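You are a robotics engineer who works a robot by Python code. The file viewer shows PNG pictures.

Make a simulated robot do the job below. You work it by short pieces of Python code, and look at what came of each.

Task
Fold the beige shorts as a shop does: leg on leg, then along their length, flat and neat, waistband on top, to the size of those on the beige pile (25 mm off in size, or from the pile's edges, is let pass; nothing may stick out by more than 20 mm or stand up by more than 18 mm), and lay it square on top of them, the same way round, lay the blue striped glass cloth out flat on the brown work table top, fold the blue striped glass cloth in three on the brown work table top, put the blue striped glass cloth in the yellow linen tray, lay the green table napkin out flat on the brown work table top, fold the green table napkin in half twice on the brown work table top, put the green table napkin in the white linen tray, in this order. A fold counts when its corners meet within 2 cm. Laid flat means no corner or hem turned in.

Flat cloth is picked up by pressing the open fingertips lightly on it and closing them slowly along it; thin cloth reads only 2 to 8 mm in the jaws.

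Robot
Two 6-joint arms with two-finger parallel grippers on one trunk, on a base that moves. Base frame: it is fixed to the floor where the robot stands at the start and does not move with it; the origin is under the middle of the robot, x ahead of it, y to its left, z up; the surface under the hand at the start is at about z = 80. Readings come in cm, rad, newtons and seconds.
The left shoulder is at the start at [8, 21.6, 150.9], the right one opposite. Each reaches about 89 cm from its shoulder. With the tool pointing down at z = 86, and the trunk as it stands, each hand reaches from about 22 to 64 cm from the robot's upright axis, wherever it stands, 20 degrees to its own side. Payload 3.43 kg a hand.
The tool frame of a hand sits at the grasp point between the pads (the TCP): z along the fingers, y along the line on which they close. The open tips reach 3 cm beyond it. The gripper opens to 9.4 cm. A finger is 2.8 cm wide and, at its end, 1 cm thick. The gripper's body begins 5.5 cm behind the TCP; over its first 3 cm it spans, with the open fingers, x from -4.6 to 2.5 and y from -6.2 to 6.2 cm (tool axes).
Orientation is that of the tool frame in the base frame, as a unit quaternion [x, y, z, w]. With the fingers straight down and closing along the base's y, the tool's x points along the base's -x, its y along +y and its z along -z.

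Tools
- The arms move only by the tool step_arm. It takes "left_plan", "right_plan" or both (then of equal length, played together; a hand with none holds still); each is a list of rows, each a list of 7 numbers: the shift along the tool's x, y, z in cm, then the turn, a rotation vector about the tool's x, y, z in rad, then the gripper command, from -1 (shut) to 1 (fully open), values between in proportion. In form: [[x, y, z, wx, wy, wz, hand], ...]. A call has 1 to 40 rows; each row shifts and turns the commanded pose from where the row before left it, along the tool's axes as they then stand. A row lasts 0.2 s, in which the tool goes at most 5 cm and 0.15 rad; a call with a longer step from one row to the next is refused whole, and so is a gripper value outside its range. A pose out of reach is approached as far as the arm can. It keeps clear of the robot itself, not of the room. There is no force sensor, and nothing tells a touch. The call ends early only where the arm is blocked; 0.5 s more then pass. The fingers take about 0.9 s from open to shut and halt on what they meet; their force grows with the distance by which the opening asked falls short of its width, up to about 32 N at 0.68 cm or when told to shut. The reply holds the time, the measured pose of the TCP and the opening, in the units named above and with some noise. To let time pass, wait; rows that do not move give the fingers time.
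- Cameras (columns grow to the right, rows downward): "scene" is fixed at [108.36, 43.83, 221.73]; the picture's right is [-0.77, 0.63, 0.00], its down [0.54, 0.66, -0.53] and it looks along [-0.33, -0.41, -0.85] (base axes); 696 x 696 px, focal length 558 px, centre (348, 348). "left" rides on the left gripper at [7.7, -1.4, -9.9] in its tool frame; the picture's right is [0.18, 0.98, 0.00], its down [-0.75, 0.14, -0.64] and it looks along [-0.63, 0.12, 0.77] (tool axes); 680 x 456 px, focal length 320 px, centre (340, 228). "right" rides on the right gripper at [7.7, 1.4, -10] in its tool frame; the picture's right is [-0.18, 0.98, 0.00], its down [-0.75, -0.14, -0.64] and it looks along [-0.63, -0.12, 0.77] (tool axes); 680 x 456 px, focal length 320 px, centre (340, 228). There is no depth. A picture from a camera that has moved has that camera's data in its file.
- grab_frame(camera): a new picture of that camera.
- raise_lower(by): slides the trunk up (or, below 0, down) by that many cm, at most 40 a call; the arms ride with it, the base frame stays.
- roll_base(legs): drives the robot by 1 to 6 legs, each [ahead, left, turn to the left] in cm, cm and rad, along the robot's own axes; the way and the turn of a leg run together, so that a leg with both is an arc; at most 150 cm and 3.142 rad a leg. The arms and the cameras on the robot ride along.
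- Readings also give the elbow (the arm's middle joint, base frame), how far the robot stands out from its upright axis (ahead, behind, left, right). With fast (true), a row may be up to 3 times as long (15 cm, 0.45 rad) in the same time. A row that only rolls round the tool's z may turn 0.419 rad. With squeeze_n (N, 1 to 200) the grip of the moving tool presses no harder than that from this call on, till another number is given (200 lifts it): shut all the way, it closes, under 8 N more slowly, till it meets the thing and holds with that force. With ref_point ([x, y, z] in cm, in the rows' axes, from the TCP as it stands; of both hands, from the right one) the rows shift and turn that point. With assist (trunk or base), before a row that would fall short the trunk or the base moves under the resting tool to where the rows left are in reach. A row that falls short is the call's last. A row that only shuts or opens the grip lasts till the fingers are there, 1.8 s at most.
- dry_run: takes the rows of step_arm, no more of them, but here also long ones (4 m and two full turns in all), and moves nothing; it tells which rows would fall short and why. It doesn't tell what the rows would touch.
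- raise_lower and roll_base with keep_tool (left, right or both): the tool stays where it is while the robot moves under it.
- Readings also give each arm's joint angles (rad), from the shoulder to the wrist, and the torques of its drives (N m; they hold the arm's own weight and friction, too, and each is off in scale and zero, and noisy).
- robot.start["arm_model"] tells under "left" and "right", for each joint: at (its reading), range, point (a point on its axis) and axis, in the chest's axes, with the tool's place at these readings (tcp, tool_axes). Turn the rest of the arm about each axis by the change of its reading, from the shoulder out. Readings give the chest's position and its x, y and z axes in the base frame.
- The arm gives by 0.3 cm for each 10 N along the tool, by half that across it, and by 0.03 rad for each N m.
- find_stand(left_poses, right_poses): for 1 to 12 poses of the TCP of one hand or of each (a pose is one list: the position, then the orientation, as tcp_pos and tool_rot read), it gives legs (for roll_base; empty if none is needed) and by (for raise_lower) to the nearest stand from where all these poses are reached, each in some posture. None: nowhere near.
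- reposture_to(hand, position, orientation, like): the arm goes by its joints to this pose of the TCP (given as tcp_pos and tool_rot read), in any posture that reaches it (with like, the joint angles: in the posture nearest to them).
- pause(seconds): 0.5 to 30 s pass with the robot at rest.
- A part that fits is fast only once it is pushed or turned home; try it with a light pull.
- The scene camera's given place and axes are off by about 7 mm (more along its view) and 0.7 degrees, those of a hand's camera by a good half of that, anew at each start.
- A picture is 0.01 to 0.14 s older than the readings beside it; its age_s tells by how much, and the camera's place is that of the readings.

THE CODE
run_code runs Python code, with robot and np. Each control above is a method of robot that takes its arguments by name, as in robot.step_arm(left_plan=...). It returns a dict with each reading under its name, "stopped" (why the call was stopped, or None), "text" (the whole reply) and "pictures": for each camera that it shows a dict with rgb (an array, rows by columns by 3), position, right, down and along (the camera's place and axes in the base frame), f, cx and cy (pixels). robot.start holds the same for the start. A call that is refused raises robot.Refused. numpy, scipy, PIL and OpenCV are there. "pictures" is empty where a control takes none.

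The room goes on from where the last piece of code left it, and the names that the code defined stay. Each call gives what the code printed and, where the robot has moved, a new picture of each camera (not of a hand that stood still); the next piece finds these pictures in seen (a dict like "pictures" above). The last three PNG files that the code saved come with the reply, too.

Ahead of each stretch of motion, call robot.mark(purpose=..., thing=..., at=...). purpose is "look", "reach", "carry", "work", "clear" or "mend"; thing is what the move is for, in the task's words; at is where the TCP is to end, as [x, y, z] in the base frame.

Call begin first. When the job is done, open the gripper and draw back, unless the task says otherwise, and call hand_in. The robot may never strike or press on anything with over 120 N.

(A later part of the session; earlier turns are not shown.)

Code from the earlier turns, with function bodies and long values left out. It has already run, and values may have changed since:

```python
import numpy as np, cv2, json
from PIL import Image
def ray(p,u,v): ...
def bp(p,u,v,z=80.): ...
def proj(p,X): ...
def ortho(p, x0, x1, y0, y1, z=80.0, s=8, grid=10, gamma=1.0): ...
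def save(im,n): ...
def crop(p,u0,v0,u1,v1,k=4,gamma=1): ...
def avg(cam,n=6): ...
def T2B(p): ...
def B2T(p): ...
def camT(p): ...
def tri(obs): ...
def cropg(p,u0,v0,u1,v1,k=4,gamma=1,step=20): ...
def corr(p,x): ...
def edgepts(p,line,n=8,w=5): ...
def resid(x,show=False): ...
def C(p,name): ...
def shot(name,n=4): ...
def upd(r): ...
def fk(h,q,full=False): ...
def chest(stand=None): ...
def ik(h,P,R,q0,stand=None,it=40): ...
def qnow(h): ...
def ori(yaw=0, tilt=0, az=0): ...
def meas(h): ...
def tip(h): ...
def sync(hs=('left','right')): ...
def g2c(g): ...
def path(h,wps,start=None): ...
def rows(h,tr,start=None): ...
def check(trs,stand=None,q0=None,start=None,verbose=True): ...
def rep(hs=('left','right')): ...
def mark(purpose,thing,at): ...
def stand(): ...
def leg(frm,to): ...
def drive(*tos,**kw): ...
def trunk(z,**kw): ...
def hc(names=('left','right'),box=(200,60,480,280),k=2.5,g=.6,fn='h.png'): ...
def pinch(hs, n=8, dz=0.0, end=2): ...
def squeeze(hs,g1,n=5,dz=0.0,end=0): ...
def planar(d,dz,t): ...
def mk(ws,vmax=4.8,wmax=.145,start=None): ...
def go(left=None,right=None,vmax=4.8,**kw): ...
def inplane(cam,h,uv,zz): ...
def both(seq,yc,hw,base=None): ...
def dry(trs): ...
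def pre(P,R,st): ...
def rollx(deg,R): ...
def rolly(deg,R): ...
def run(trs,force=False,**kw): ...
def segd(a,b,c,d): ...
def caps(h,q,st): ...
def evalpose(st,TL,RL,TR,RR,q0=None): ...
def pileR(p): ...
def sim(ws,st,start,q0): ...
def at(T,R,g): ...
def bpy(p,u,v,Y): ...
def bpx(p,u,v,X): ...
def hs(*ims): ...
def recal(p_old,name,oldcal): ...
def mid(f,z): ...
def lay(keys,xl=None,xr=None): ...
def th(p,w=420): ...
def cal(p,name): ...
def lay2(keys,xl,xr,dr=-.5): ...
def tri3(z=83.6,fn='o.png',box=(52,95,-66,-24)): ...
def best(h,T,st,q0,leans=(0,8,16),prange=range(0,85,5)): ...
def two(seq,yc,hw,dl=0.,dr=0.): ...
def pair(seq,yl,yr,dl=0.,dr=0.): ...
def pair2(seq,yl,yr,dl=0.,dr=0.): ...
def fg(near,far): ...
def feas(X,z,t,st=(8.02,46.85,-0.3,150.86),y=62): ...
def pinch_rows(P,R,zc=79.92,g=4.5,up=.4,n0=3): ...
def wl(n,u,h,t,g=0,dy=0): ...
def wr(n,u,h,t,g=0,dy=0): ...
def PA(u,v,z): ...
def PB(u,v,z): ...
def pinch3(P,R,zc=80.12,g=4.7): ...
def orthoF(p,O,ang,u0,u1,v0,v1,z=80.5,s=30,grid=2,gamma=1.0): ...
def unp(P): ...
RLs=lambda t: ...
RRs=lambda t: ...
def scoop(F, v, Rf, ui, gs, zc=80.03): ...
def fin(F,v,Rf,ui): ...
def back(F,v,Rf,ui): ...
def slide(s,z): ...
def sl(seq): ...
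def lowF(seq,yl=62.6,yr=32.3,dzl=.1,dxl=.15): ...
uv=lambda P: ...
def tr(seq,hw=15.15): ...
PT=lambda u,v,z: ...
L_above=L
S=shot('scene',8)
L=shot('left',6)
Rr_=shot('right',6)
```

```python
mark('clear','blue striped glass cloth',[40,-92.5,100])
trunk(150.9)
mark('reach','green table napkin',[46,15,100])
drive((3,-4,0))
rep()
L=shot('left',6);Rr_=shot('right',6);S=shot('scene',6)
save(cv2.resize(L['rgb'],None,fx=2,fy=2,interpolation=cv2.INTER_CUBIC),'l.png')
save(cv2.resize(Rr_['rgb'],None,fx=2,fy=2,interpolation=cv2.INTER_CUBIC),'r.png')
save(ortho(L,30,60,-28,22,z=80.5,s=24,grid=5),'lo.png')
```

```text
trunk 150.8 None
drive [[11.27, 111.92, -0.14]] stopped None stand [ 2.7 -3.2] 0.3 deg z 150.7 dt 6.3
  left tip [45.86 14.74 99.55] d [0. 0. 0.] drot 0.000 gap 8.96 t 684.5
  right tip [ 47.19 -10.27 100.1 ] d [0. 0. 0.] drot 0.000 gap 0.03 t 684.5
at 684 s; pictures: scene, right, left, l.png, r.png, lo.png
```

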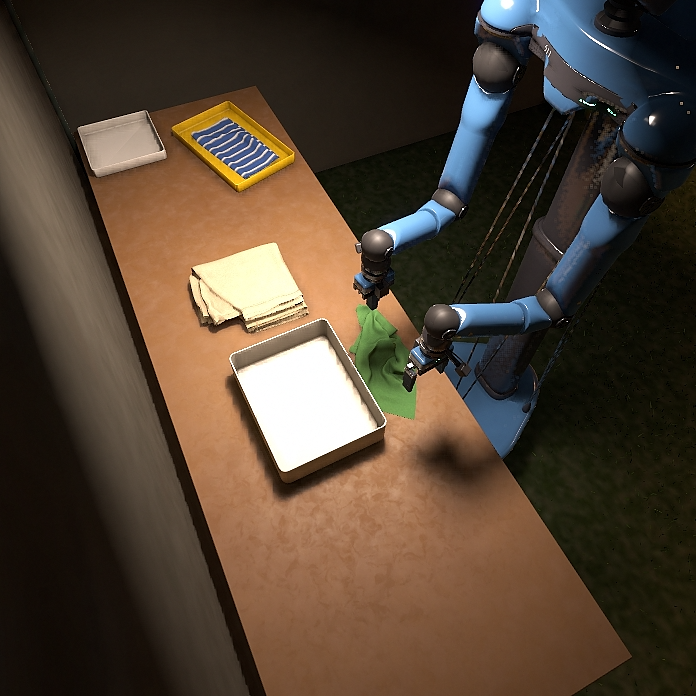

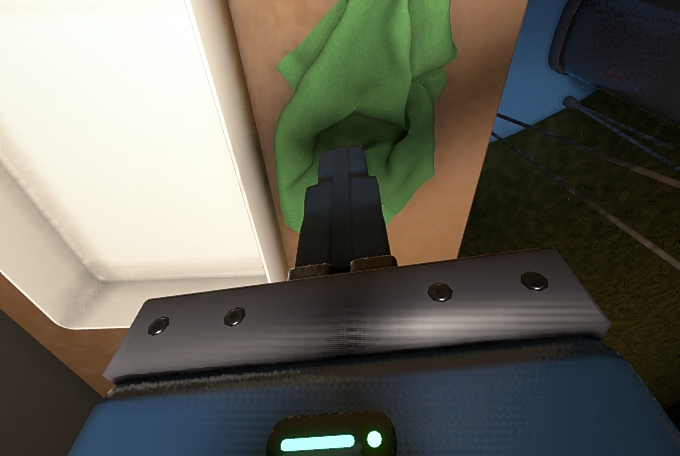

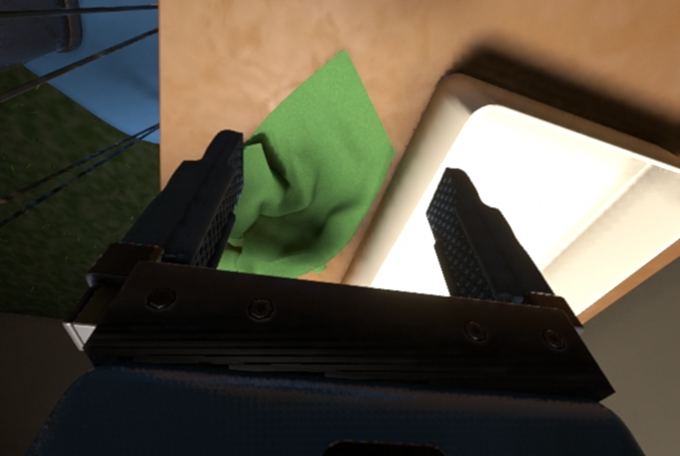

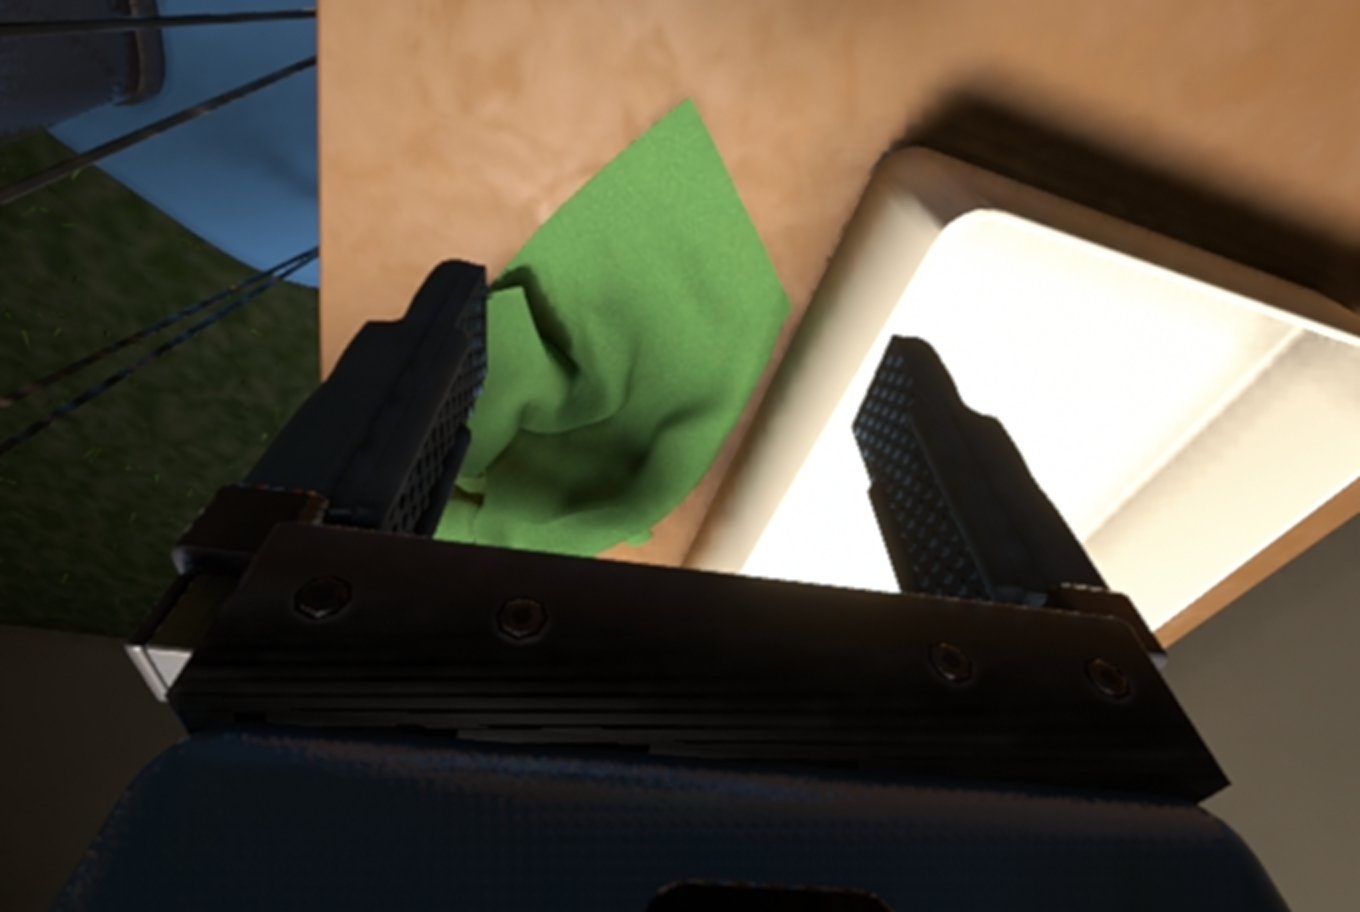

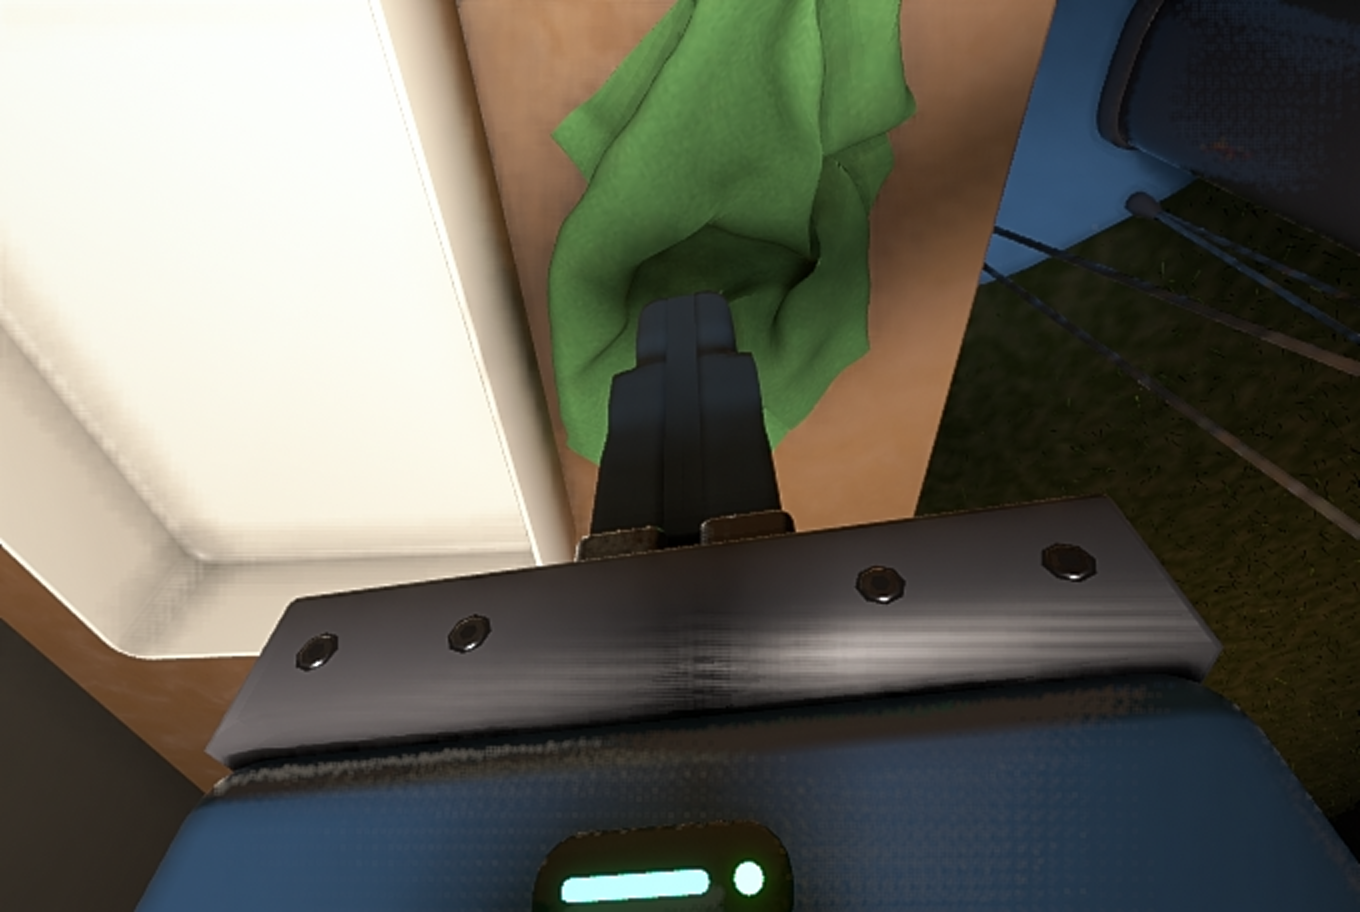

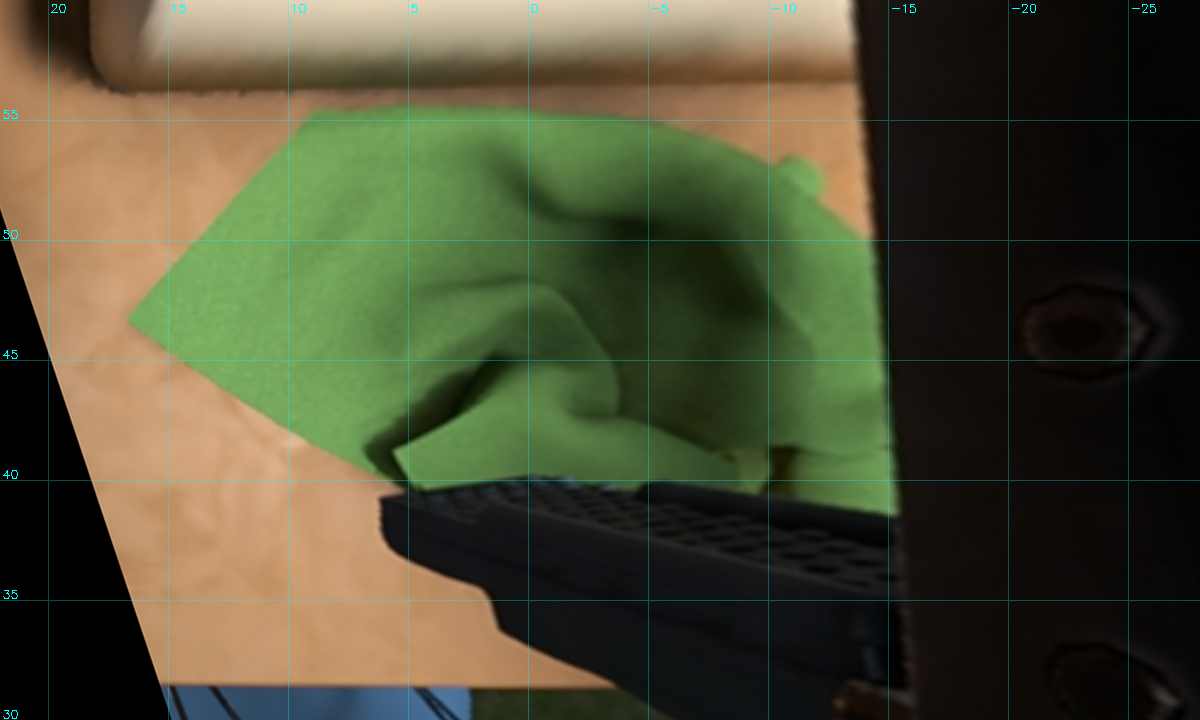

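```python
L0,R0,S0=L,Rr_,S
mark('reach','green table napkin',[45,-22,95])
go(right=[(7,[45,-22,95],ori(90,0,0),7)])
Rr_=shot('right',6)
save(cv2.resize(Rr_['rgb'],None,fx=2,fy=2,interpolation=cv2.INTER_CUBIC),'r.png')
save(ortho(Rr_,30,60,-28,10,z=80.5,s=30,grid=5,gamma=.8),'ro.png')
save(ortho(R0,30,60,-28,10,z=80.5,s=30,grid=5,gamma=.8),'ro0.png')
```

```text
right n 7 OK err 0.000 marg 0.06@0 elbowz 114 dq 0.06 |q6|min 1.81 q4min 1.83 step 2.8 turn 0.025 [-0.07 -0.03  1.85  0.   -1.81 -1.49]
  right tip [ 44.9  -22.1   94.97] d [-0.1  -0.12 -0.03] drot 0.007 gap 6.96 t 686.3
at 686 s; pictures: scene, right, r.png, ro.png, ro0.png
```

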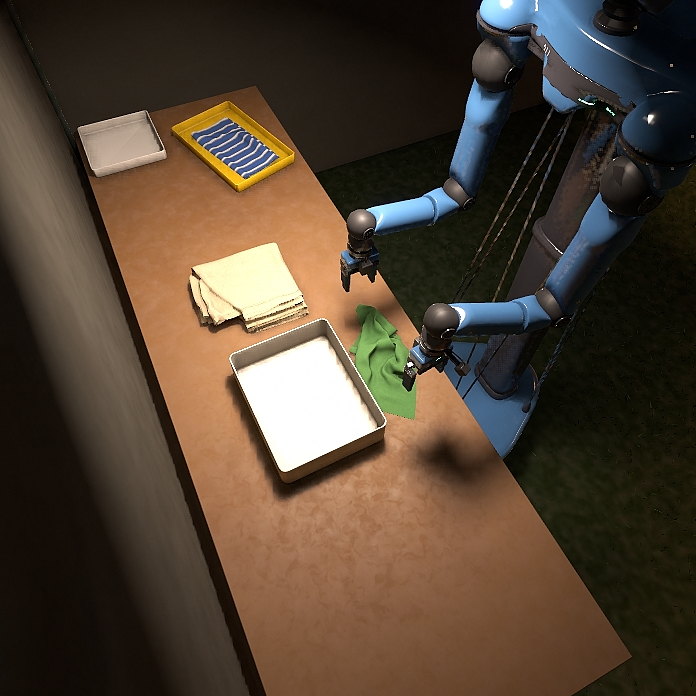

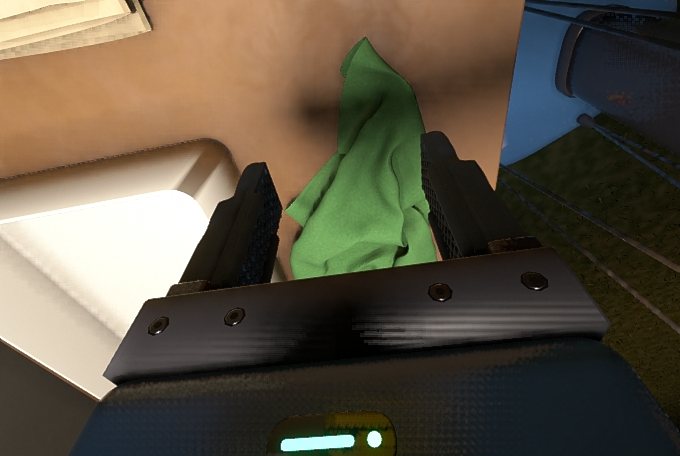

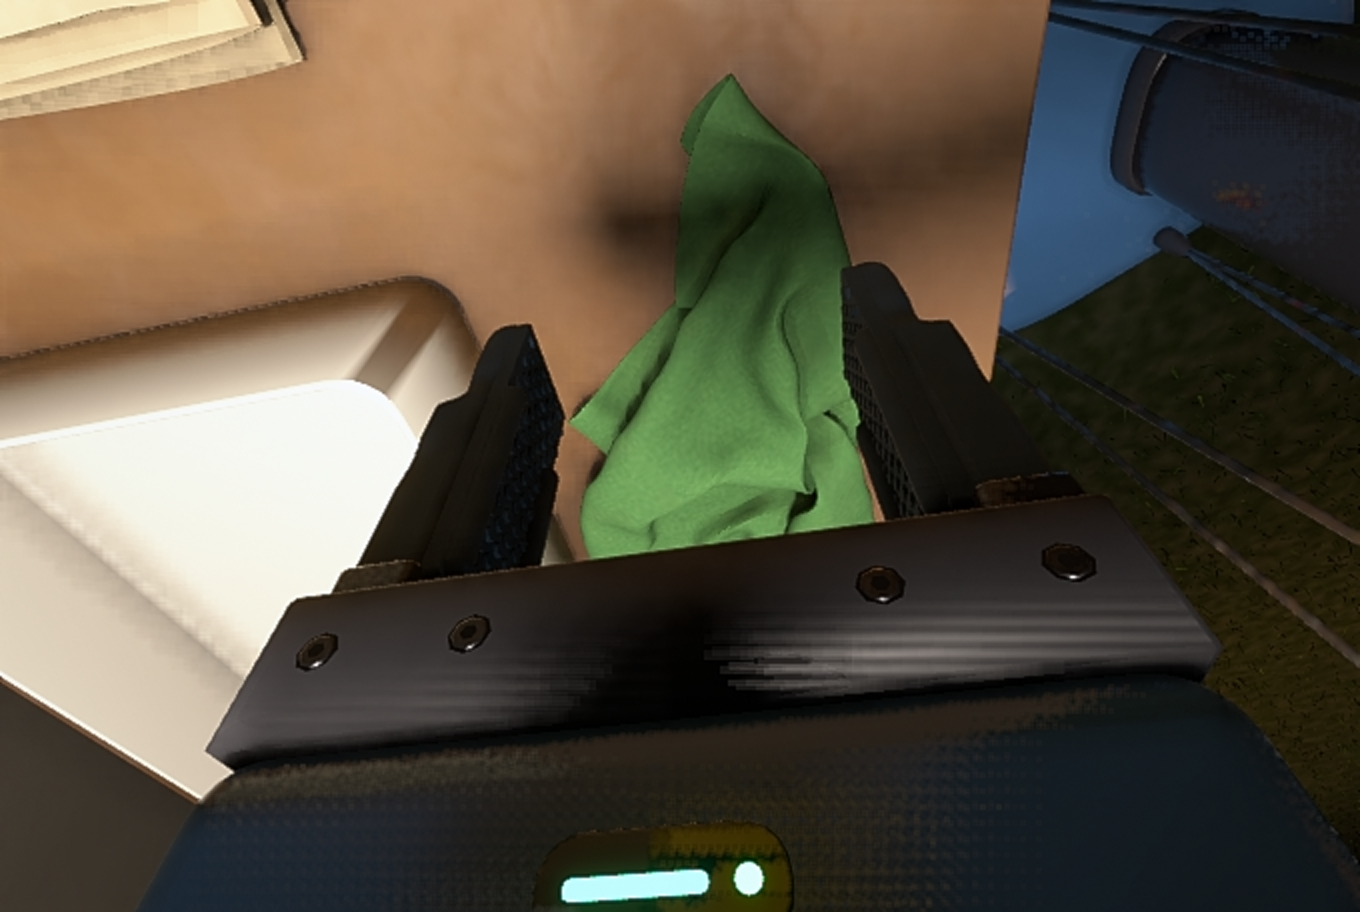

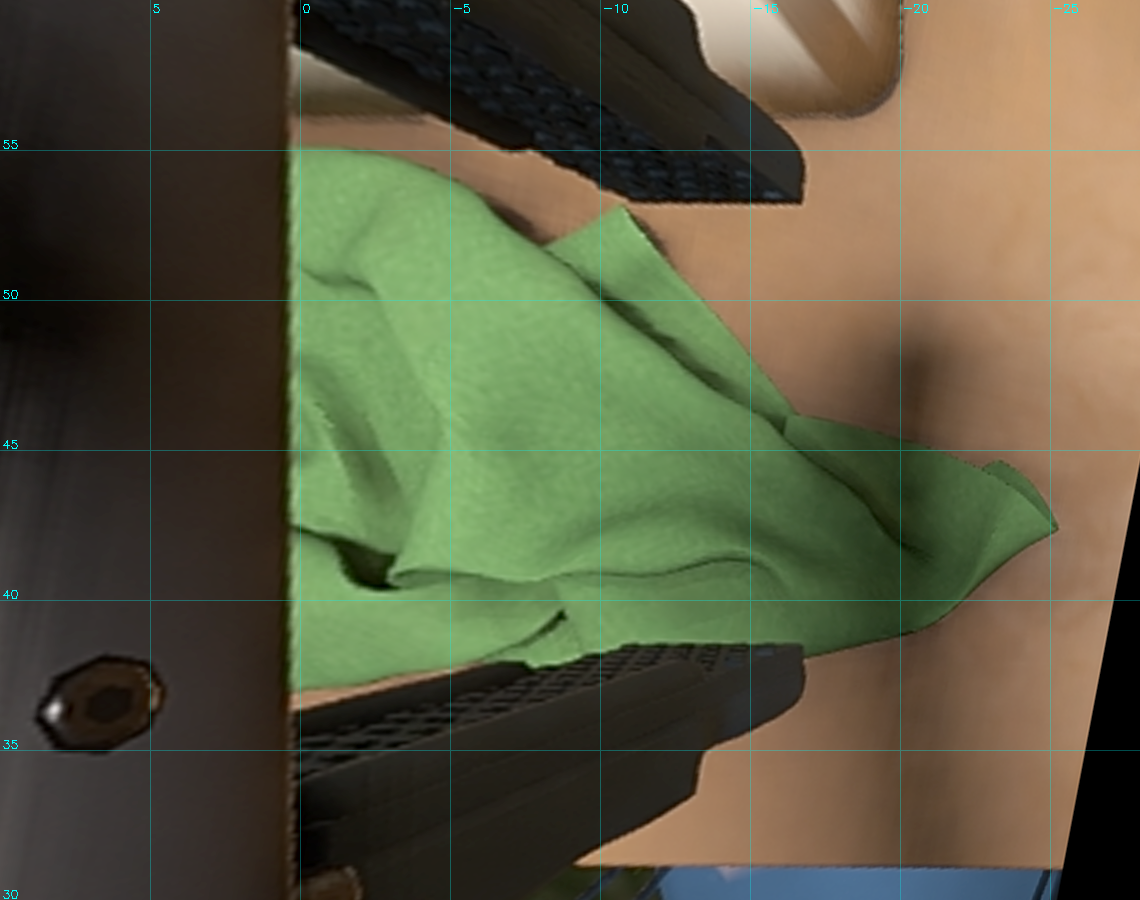

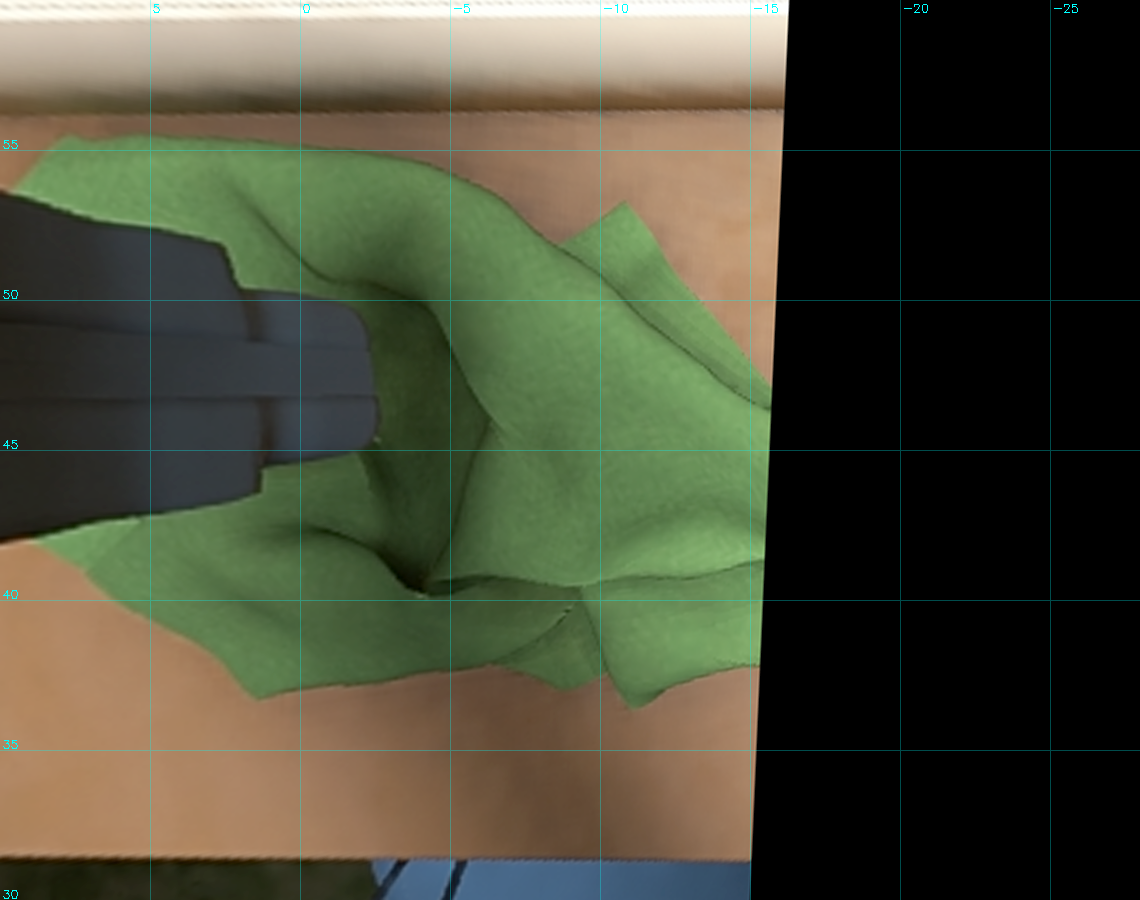

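```python
print(bp(L0,344.5,49,80.3),bp(L0,395,151,80.8),bp(L0,255,130,80.3))
RA=ori(-123,0,0)
mark('reach','green table napkin',[47.9,12.55,83])
go(left=[(7,[47.7,12.7,85],RA,4.5)])
L=shot('left',6)
save(cv2.resize(L['rgb'],None,fx=2,fy=2,interpolation=cv2.INTER_CUBIC),'l.png')
save(ortho(L,38,60,0,22,z=80.3,s=45,grid=2),'lo.png')
```

```text
[46.75624742 16.66665785 80.3       ] [55.17697219  9.16812877 80.8       ] [40.44941951  6.77884637 80.3       ]
left n 7 OK err 0.001 marg 0.12@0 elbowz 115 dq 0.12 |q6|min 1.49 q4min 1.42 step 3.2 turn 0.128 [-0.16  0.06  1.42  0.   -1.49 -2.  ]
  left tip [47.67 12.72 85.05] d [-0.04  0.    0.05] drot 0.008 gap 4.5 t 688.3
at 688 s; pictures: scene, left, l.png, lo.png
```

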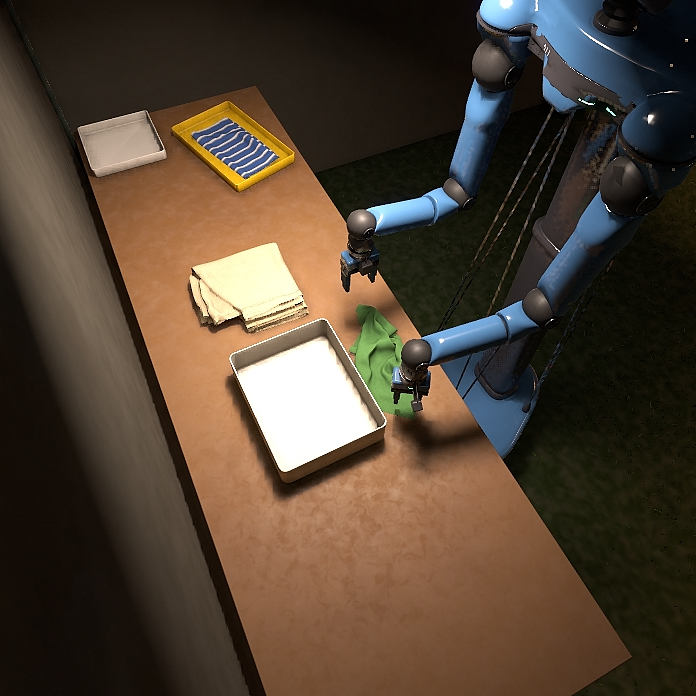

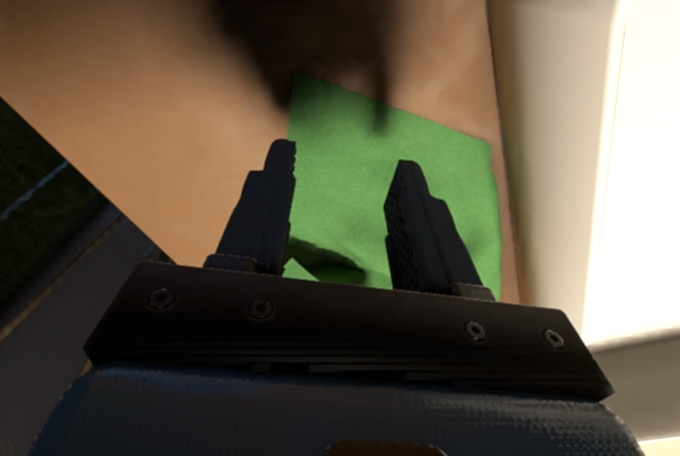

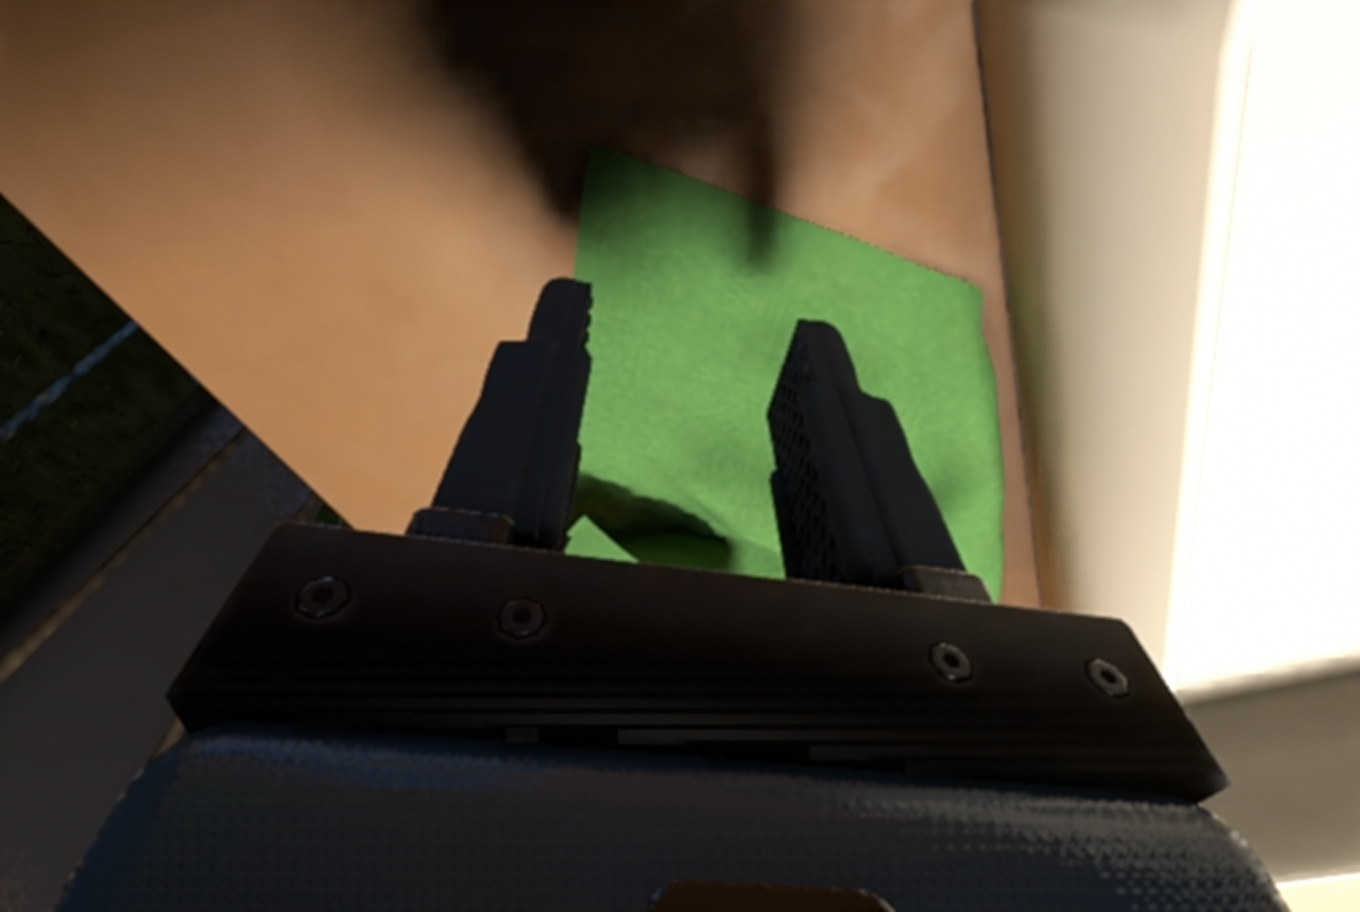

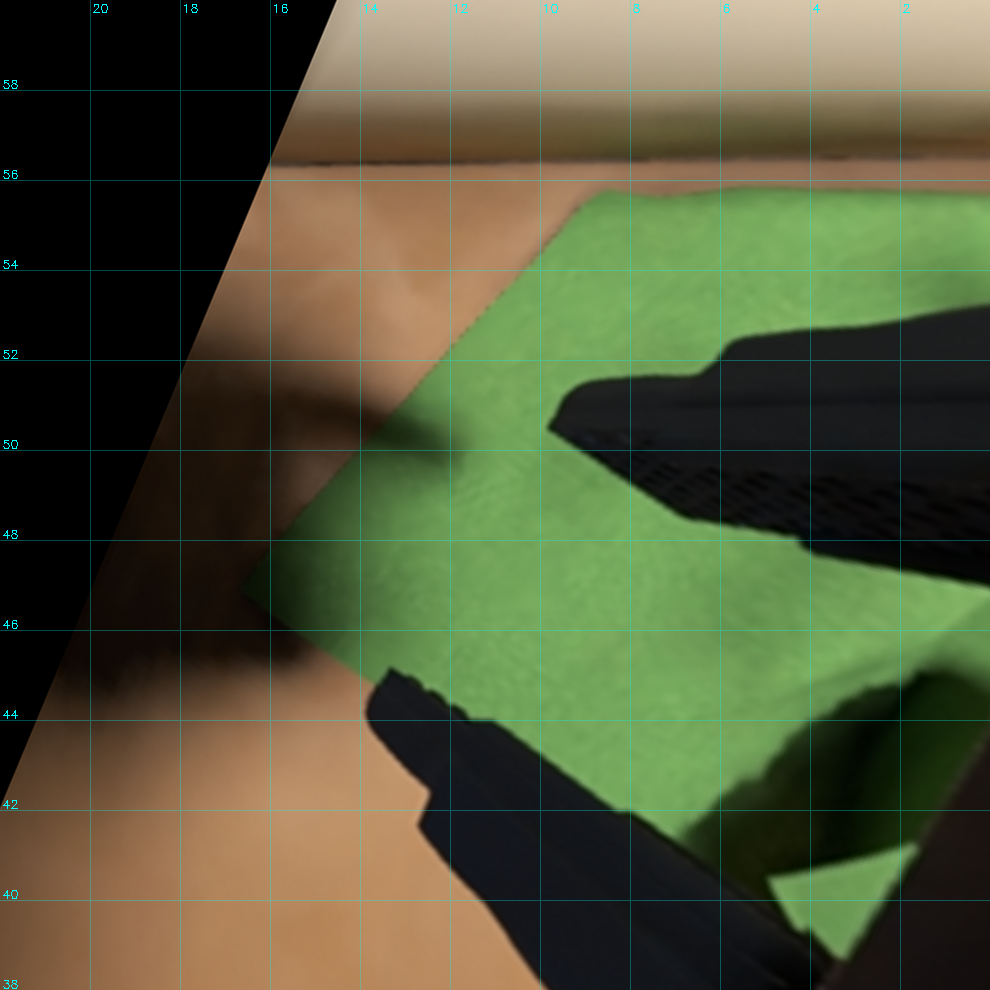

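```python
mark('reach','green table napkin',[48.1,12.65,83])
go(left=pinch_rows([48.1,12.65],RA)+[(3,[47.6,13.3,85],RA,0)])
L=shot('left',6)
save(cv2.resize(L['rgb'],None,fx=2,fy=2,interpolation=cv2.INTER_CUBIC),'l.png')
st=(3,40,0,150.8)
for az in (50,70,88):
  for TL,RL in (([52,52,136],ori(-150,80,30)),([52,46,136],ori(-150,80,30)),([52,52,136],ori(-135,80,45))):
    for zr in (98,):
        a=np.radians(az);TR=np.array(TL)*[1,1,0]+[-2*np.cos(a),-2*np.sin(a),zr];TR2=TR-14*np.array([np.cos(a),np.sin(a),0])
        o,cl=evalpose(st,TL,RL,TR,ori(az,68,az));o2,cl2=evalpose(st,TL,RL,TR2,ori(az,68,az))
        print(az,TL,'L %.2f'%o['left'][0],o['left'][1].round(2),'R %.2f %.2f'%(o['right'][0],o2['right'][0]),o2['right'][1].round(2),'cl %.1f'%cl)
```

```text
left n 21 OK err 0.001 marg 0.52@20 elbowz 115 dq 0.10 |q6|min 1.31 q4min 1.19 step 2.2 turn 0.000 [-0.14  0.06  1.43  0.   -1.49 -2.01]
  left tip [47.49 13.23 85.09] d [-0.13 -0.08  0.09] drot 0.008 gap 0.21 t 693.7
50 [52, 52, 136] L 0.16 [-0.79  0.15  2.4  -1.26 -1.58 -2.58] R 0.99 0.68 [-0.27 -0.47  1.84  1.18 -0.6  -1.36] cl 17.8
50 [52, 46, 136] L 0.31 [-0.91  0.25  2.26 -1.36 -1.63 -2.52] R 0.92 0.67 [ 0.08 -0.48  1.84  1.24 -0.92 -1.54] cl 17.5
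50 [52, 52, 136] L 0.28 [-0.81  0.28  2.21 -1.48 -1.72 -2.48] R 0.99 0.68 [-0.27 -0.47  1.84  1.18 -0.6  -1.36] cl 14.9
70 [52, 52, 136] L 0.16 [-0.79  0.15  2.4  -1.26 -1.58 -2.58] R 1.09 0.74 [ 0.07 -0.18  1.62  1.21 -1.26 -1.59] cl 19.5
70 [52, 46, 136] L 0.31 [-0.91  0.25  2.26 -1.36 -1.63 -2.52] R 0.95 0.55 [ 0.28 -0.15  1.6   1.2  -1.46 -1.66] cl 16.0
70 [52, 52, 136] L 0.28 [-0.81  0.28  2.21 -1.48 -1.72 -2.48] R 1.09 0.74 [ 0.07 -0.18  1.62  1.21 -1.26 -1.59] cl 17.4
88 [52, 52, 136] L 0.16 [-0.79  0.15  2.4  -1.26 -1.58 -2.58] R 0.75 0.43 [ 0.11  0.15  1.26  1.18 -1.57 -1.75] cl 17.1
88 [52, 46, 136] L 0.31 [-0.91  0.25  2.26 -1.36 -1.63 -2.52] R 0.62 0.30 [ 0.25  0.19  1.21  1.15 -1.7  -1.81] cl 13.6
88 [52, 52, 136] L 0.28 [-0.81  0.28  2.21 -1.48 -1.72 -2.48] R 0.75 0.43 [ 0.11  0.15  1.26  1.18 -1.57 -1.75] cl 15.5
at 694 s; pictures: scene, left, l.png
```

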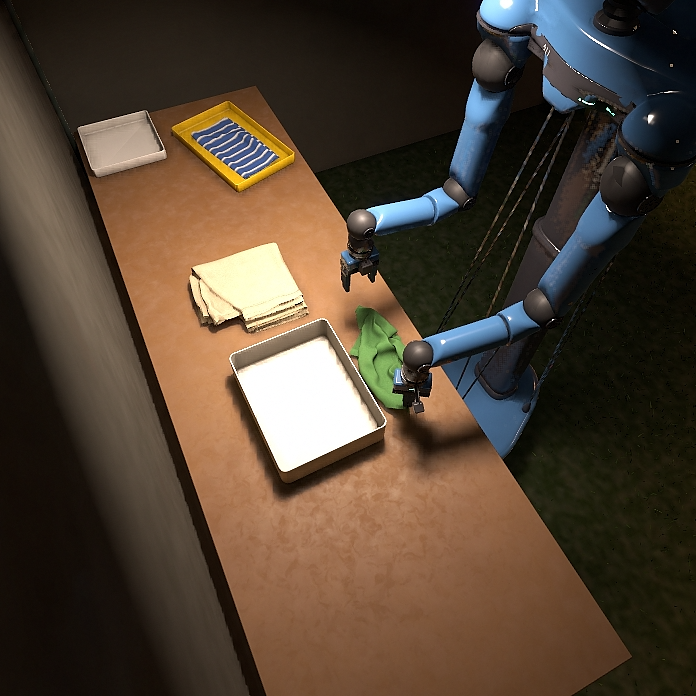

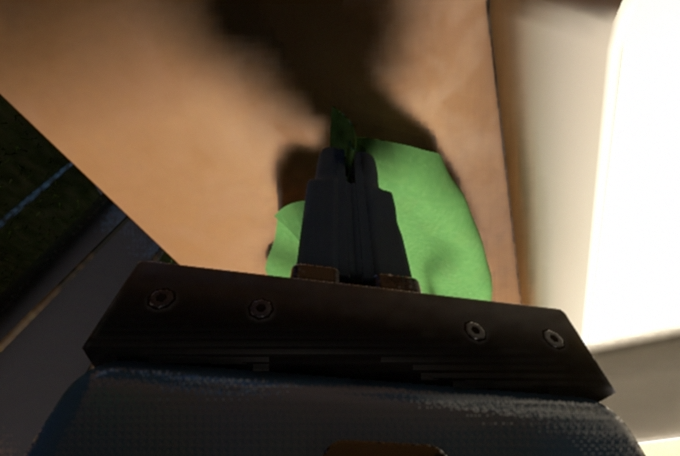

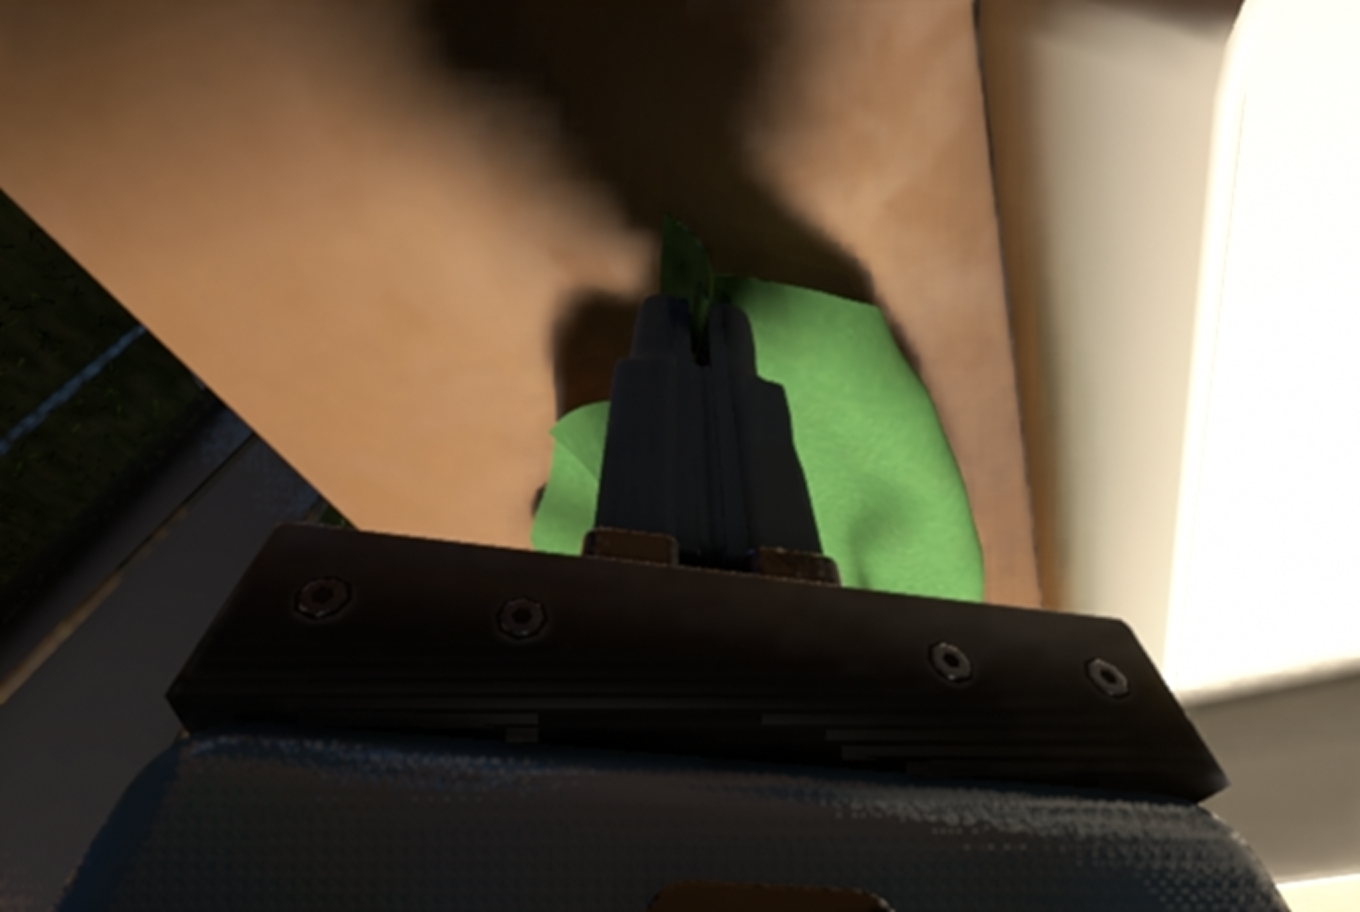

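```python
w=dict(left=[(5,[46,13.5,99],ori(-128,22,10),0),(5,[48,12,112],ori(-135,50,20),0)],
       right=[(10,[46,-14,100],ori(70,68,70),5)])
trs=mk(w);print(check(trs));dry(trs)
end={h:t[-1] for h,t in trs.items()}
q_=dict(check.q)
w2=dict(left=[(8,[54,8,134],ori(-150,80,30),0)],right=[(8,[47,-10,99],ori(70,68,70),5)])
e_,q2=sim(w2,(2.7,-3.2,0.3,150.7),end,q_)
```

```text
left n 11 OK err 0.000 marg 0.23@10 elbowz 114 dq 0.14 |q6|min 1.47 q4min 1.49 step 3.3 turn 0.120 [-0.55 -0.26  2.34 -0.65 -1.47 -1.95]
right n 11 OK err 0.000 marg 0.21@0 elbowz 114 dq 0.13 |q6|min 1.53 q4min 1.67 step 0.9 turn 0.140 [ 0.34 -0.17  1.67  1.19 -1.53 -1.62]
True
every row is in reach
left n 8 OK err 0.000 marg 0.21@3 elbowz 114 dq 0.11 |q6|min 1.48 q4min 2.31 step 4.1 turn 0.101 [-0.76  0.16  2.31 -1.23 -1.53 -2.5 ]
right n 8 OK err 0.000 marg 0.47@0 elbowz 114 dq 0.03 |q6|min 1.40 q4min 1.64 step 0.8 turn 0.000 [ 0.2  -0.16  1.64  1.2  -1.4  -1.6 ]
at 694 s; pictures: scene
```

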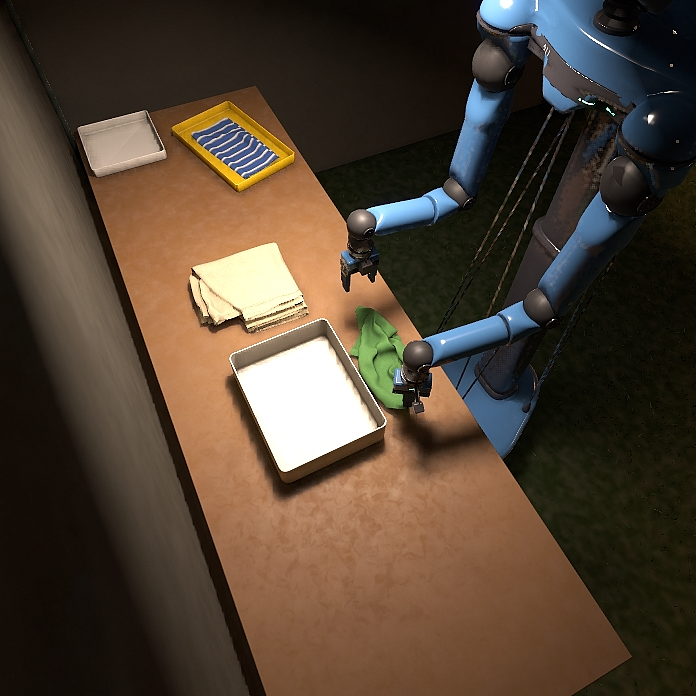

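```python
mark('carry','green table napkin',[54,53,130])
run(trs)
drive((3,42,0))
go(left=[(9,[54,52,130],ori(-150,78,30),0)],right=[(9,[47,33,98],ori(70,68,70),5)])
Rr_=shot('right',2);L=shot('left',2);S=shot('scene',2)
save(cv2.resize(Rr_['rgb'],None,fx=2,fy=2,interpolation=cv2.INTER_CUBIC),'r.png')
u,v=proj(S,np.array([54,52,105.])).astype(int)
save(crop(S,u-90,v-90,u+90,v+90,6),'s.png')
```

```text
left n 11 OK err 0.000 marg 0.23@10 elbowz 114 dq 0.14 |q6|min 1.47 q4min 1.49 step 3.3 turn 0.120 [-0.55 -0.26  2.34 -0.65 -1.47 -1.95]
right n 11 OK err 0.000 marg 0.21@0 elbowz 114 dq 0.13 |q6|min 1.53 q4min 1.67 step 0.9 turn 0.140 [ 0.34 -0.17  1.67  1.19 -1.53 -1.62]
  left tip [ 47.91  11.83 112.01] d [-0.1  -0.19  0.  ] drot 0.007 gap 0.21 t 696.4
  right tip [ 45.96 -14.26  99.92] d [-0.04 -0.26 -0.09] drot 0.005 gap 4.97 t 696.4
drive [[0.26, 45.37, -0.01]] stopped None stand [ 2.9 42.6] -0.1 deg z 150.9 dt 3.8
left n 9 OK err 0.001 marg 0.24@0 elbowz 114 dq 0.09 |q6|min 1.47 q4min 2.23 step 3.1 turn 0.086 [-0.79  0.12  2.23 -1.25 -1.54 -2.38]
right n 9 OK err 0.000 marg 0.48@0 elbowz 115 dq 0.01 |q6|min 1.47 q4min 1.57 step 0.4 turn 0.002 [ 0.28 -0.13  1.57  1.2  -1.47 -1.67]
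  left tip [ 54.13  51.77 130.13] d [ 0.14 -0.23  0.14] drot 0.002 gap 0.21 t 702.6
  right tip [46.88 32.87 98.01] d [-0.13 -0.13  0.01] drot 0.003 gap 4.97 t 702.6
at 704 s; pictures: scene, right, left, r.png, s.png
```

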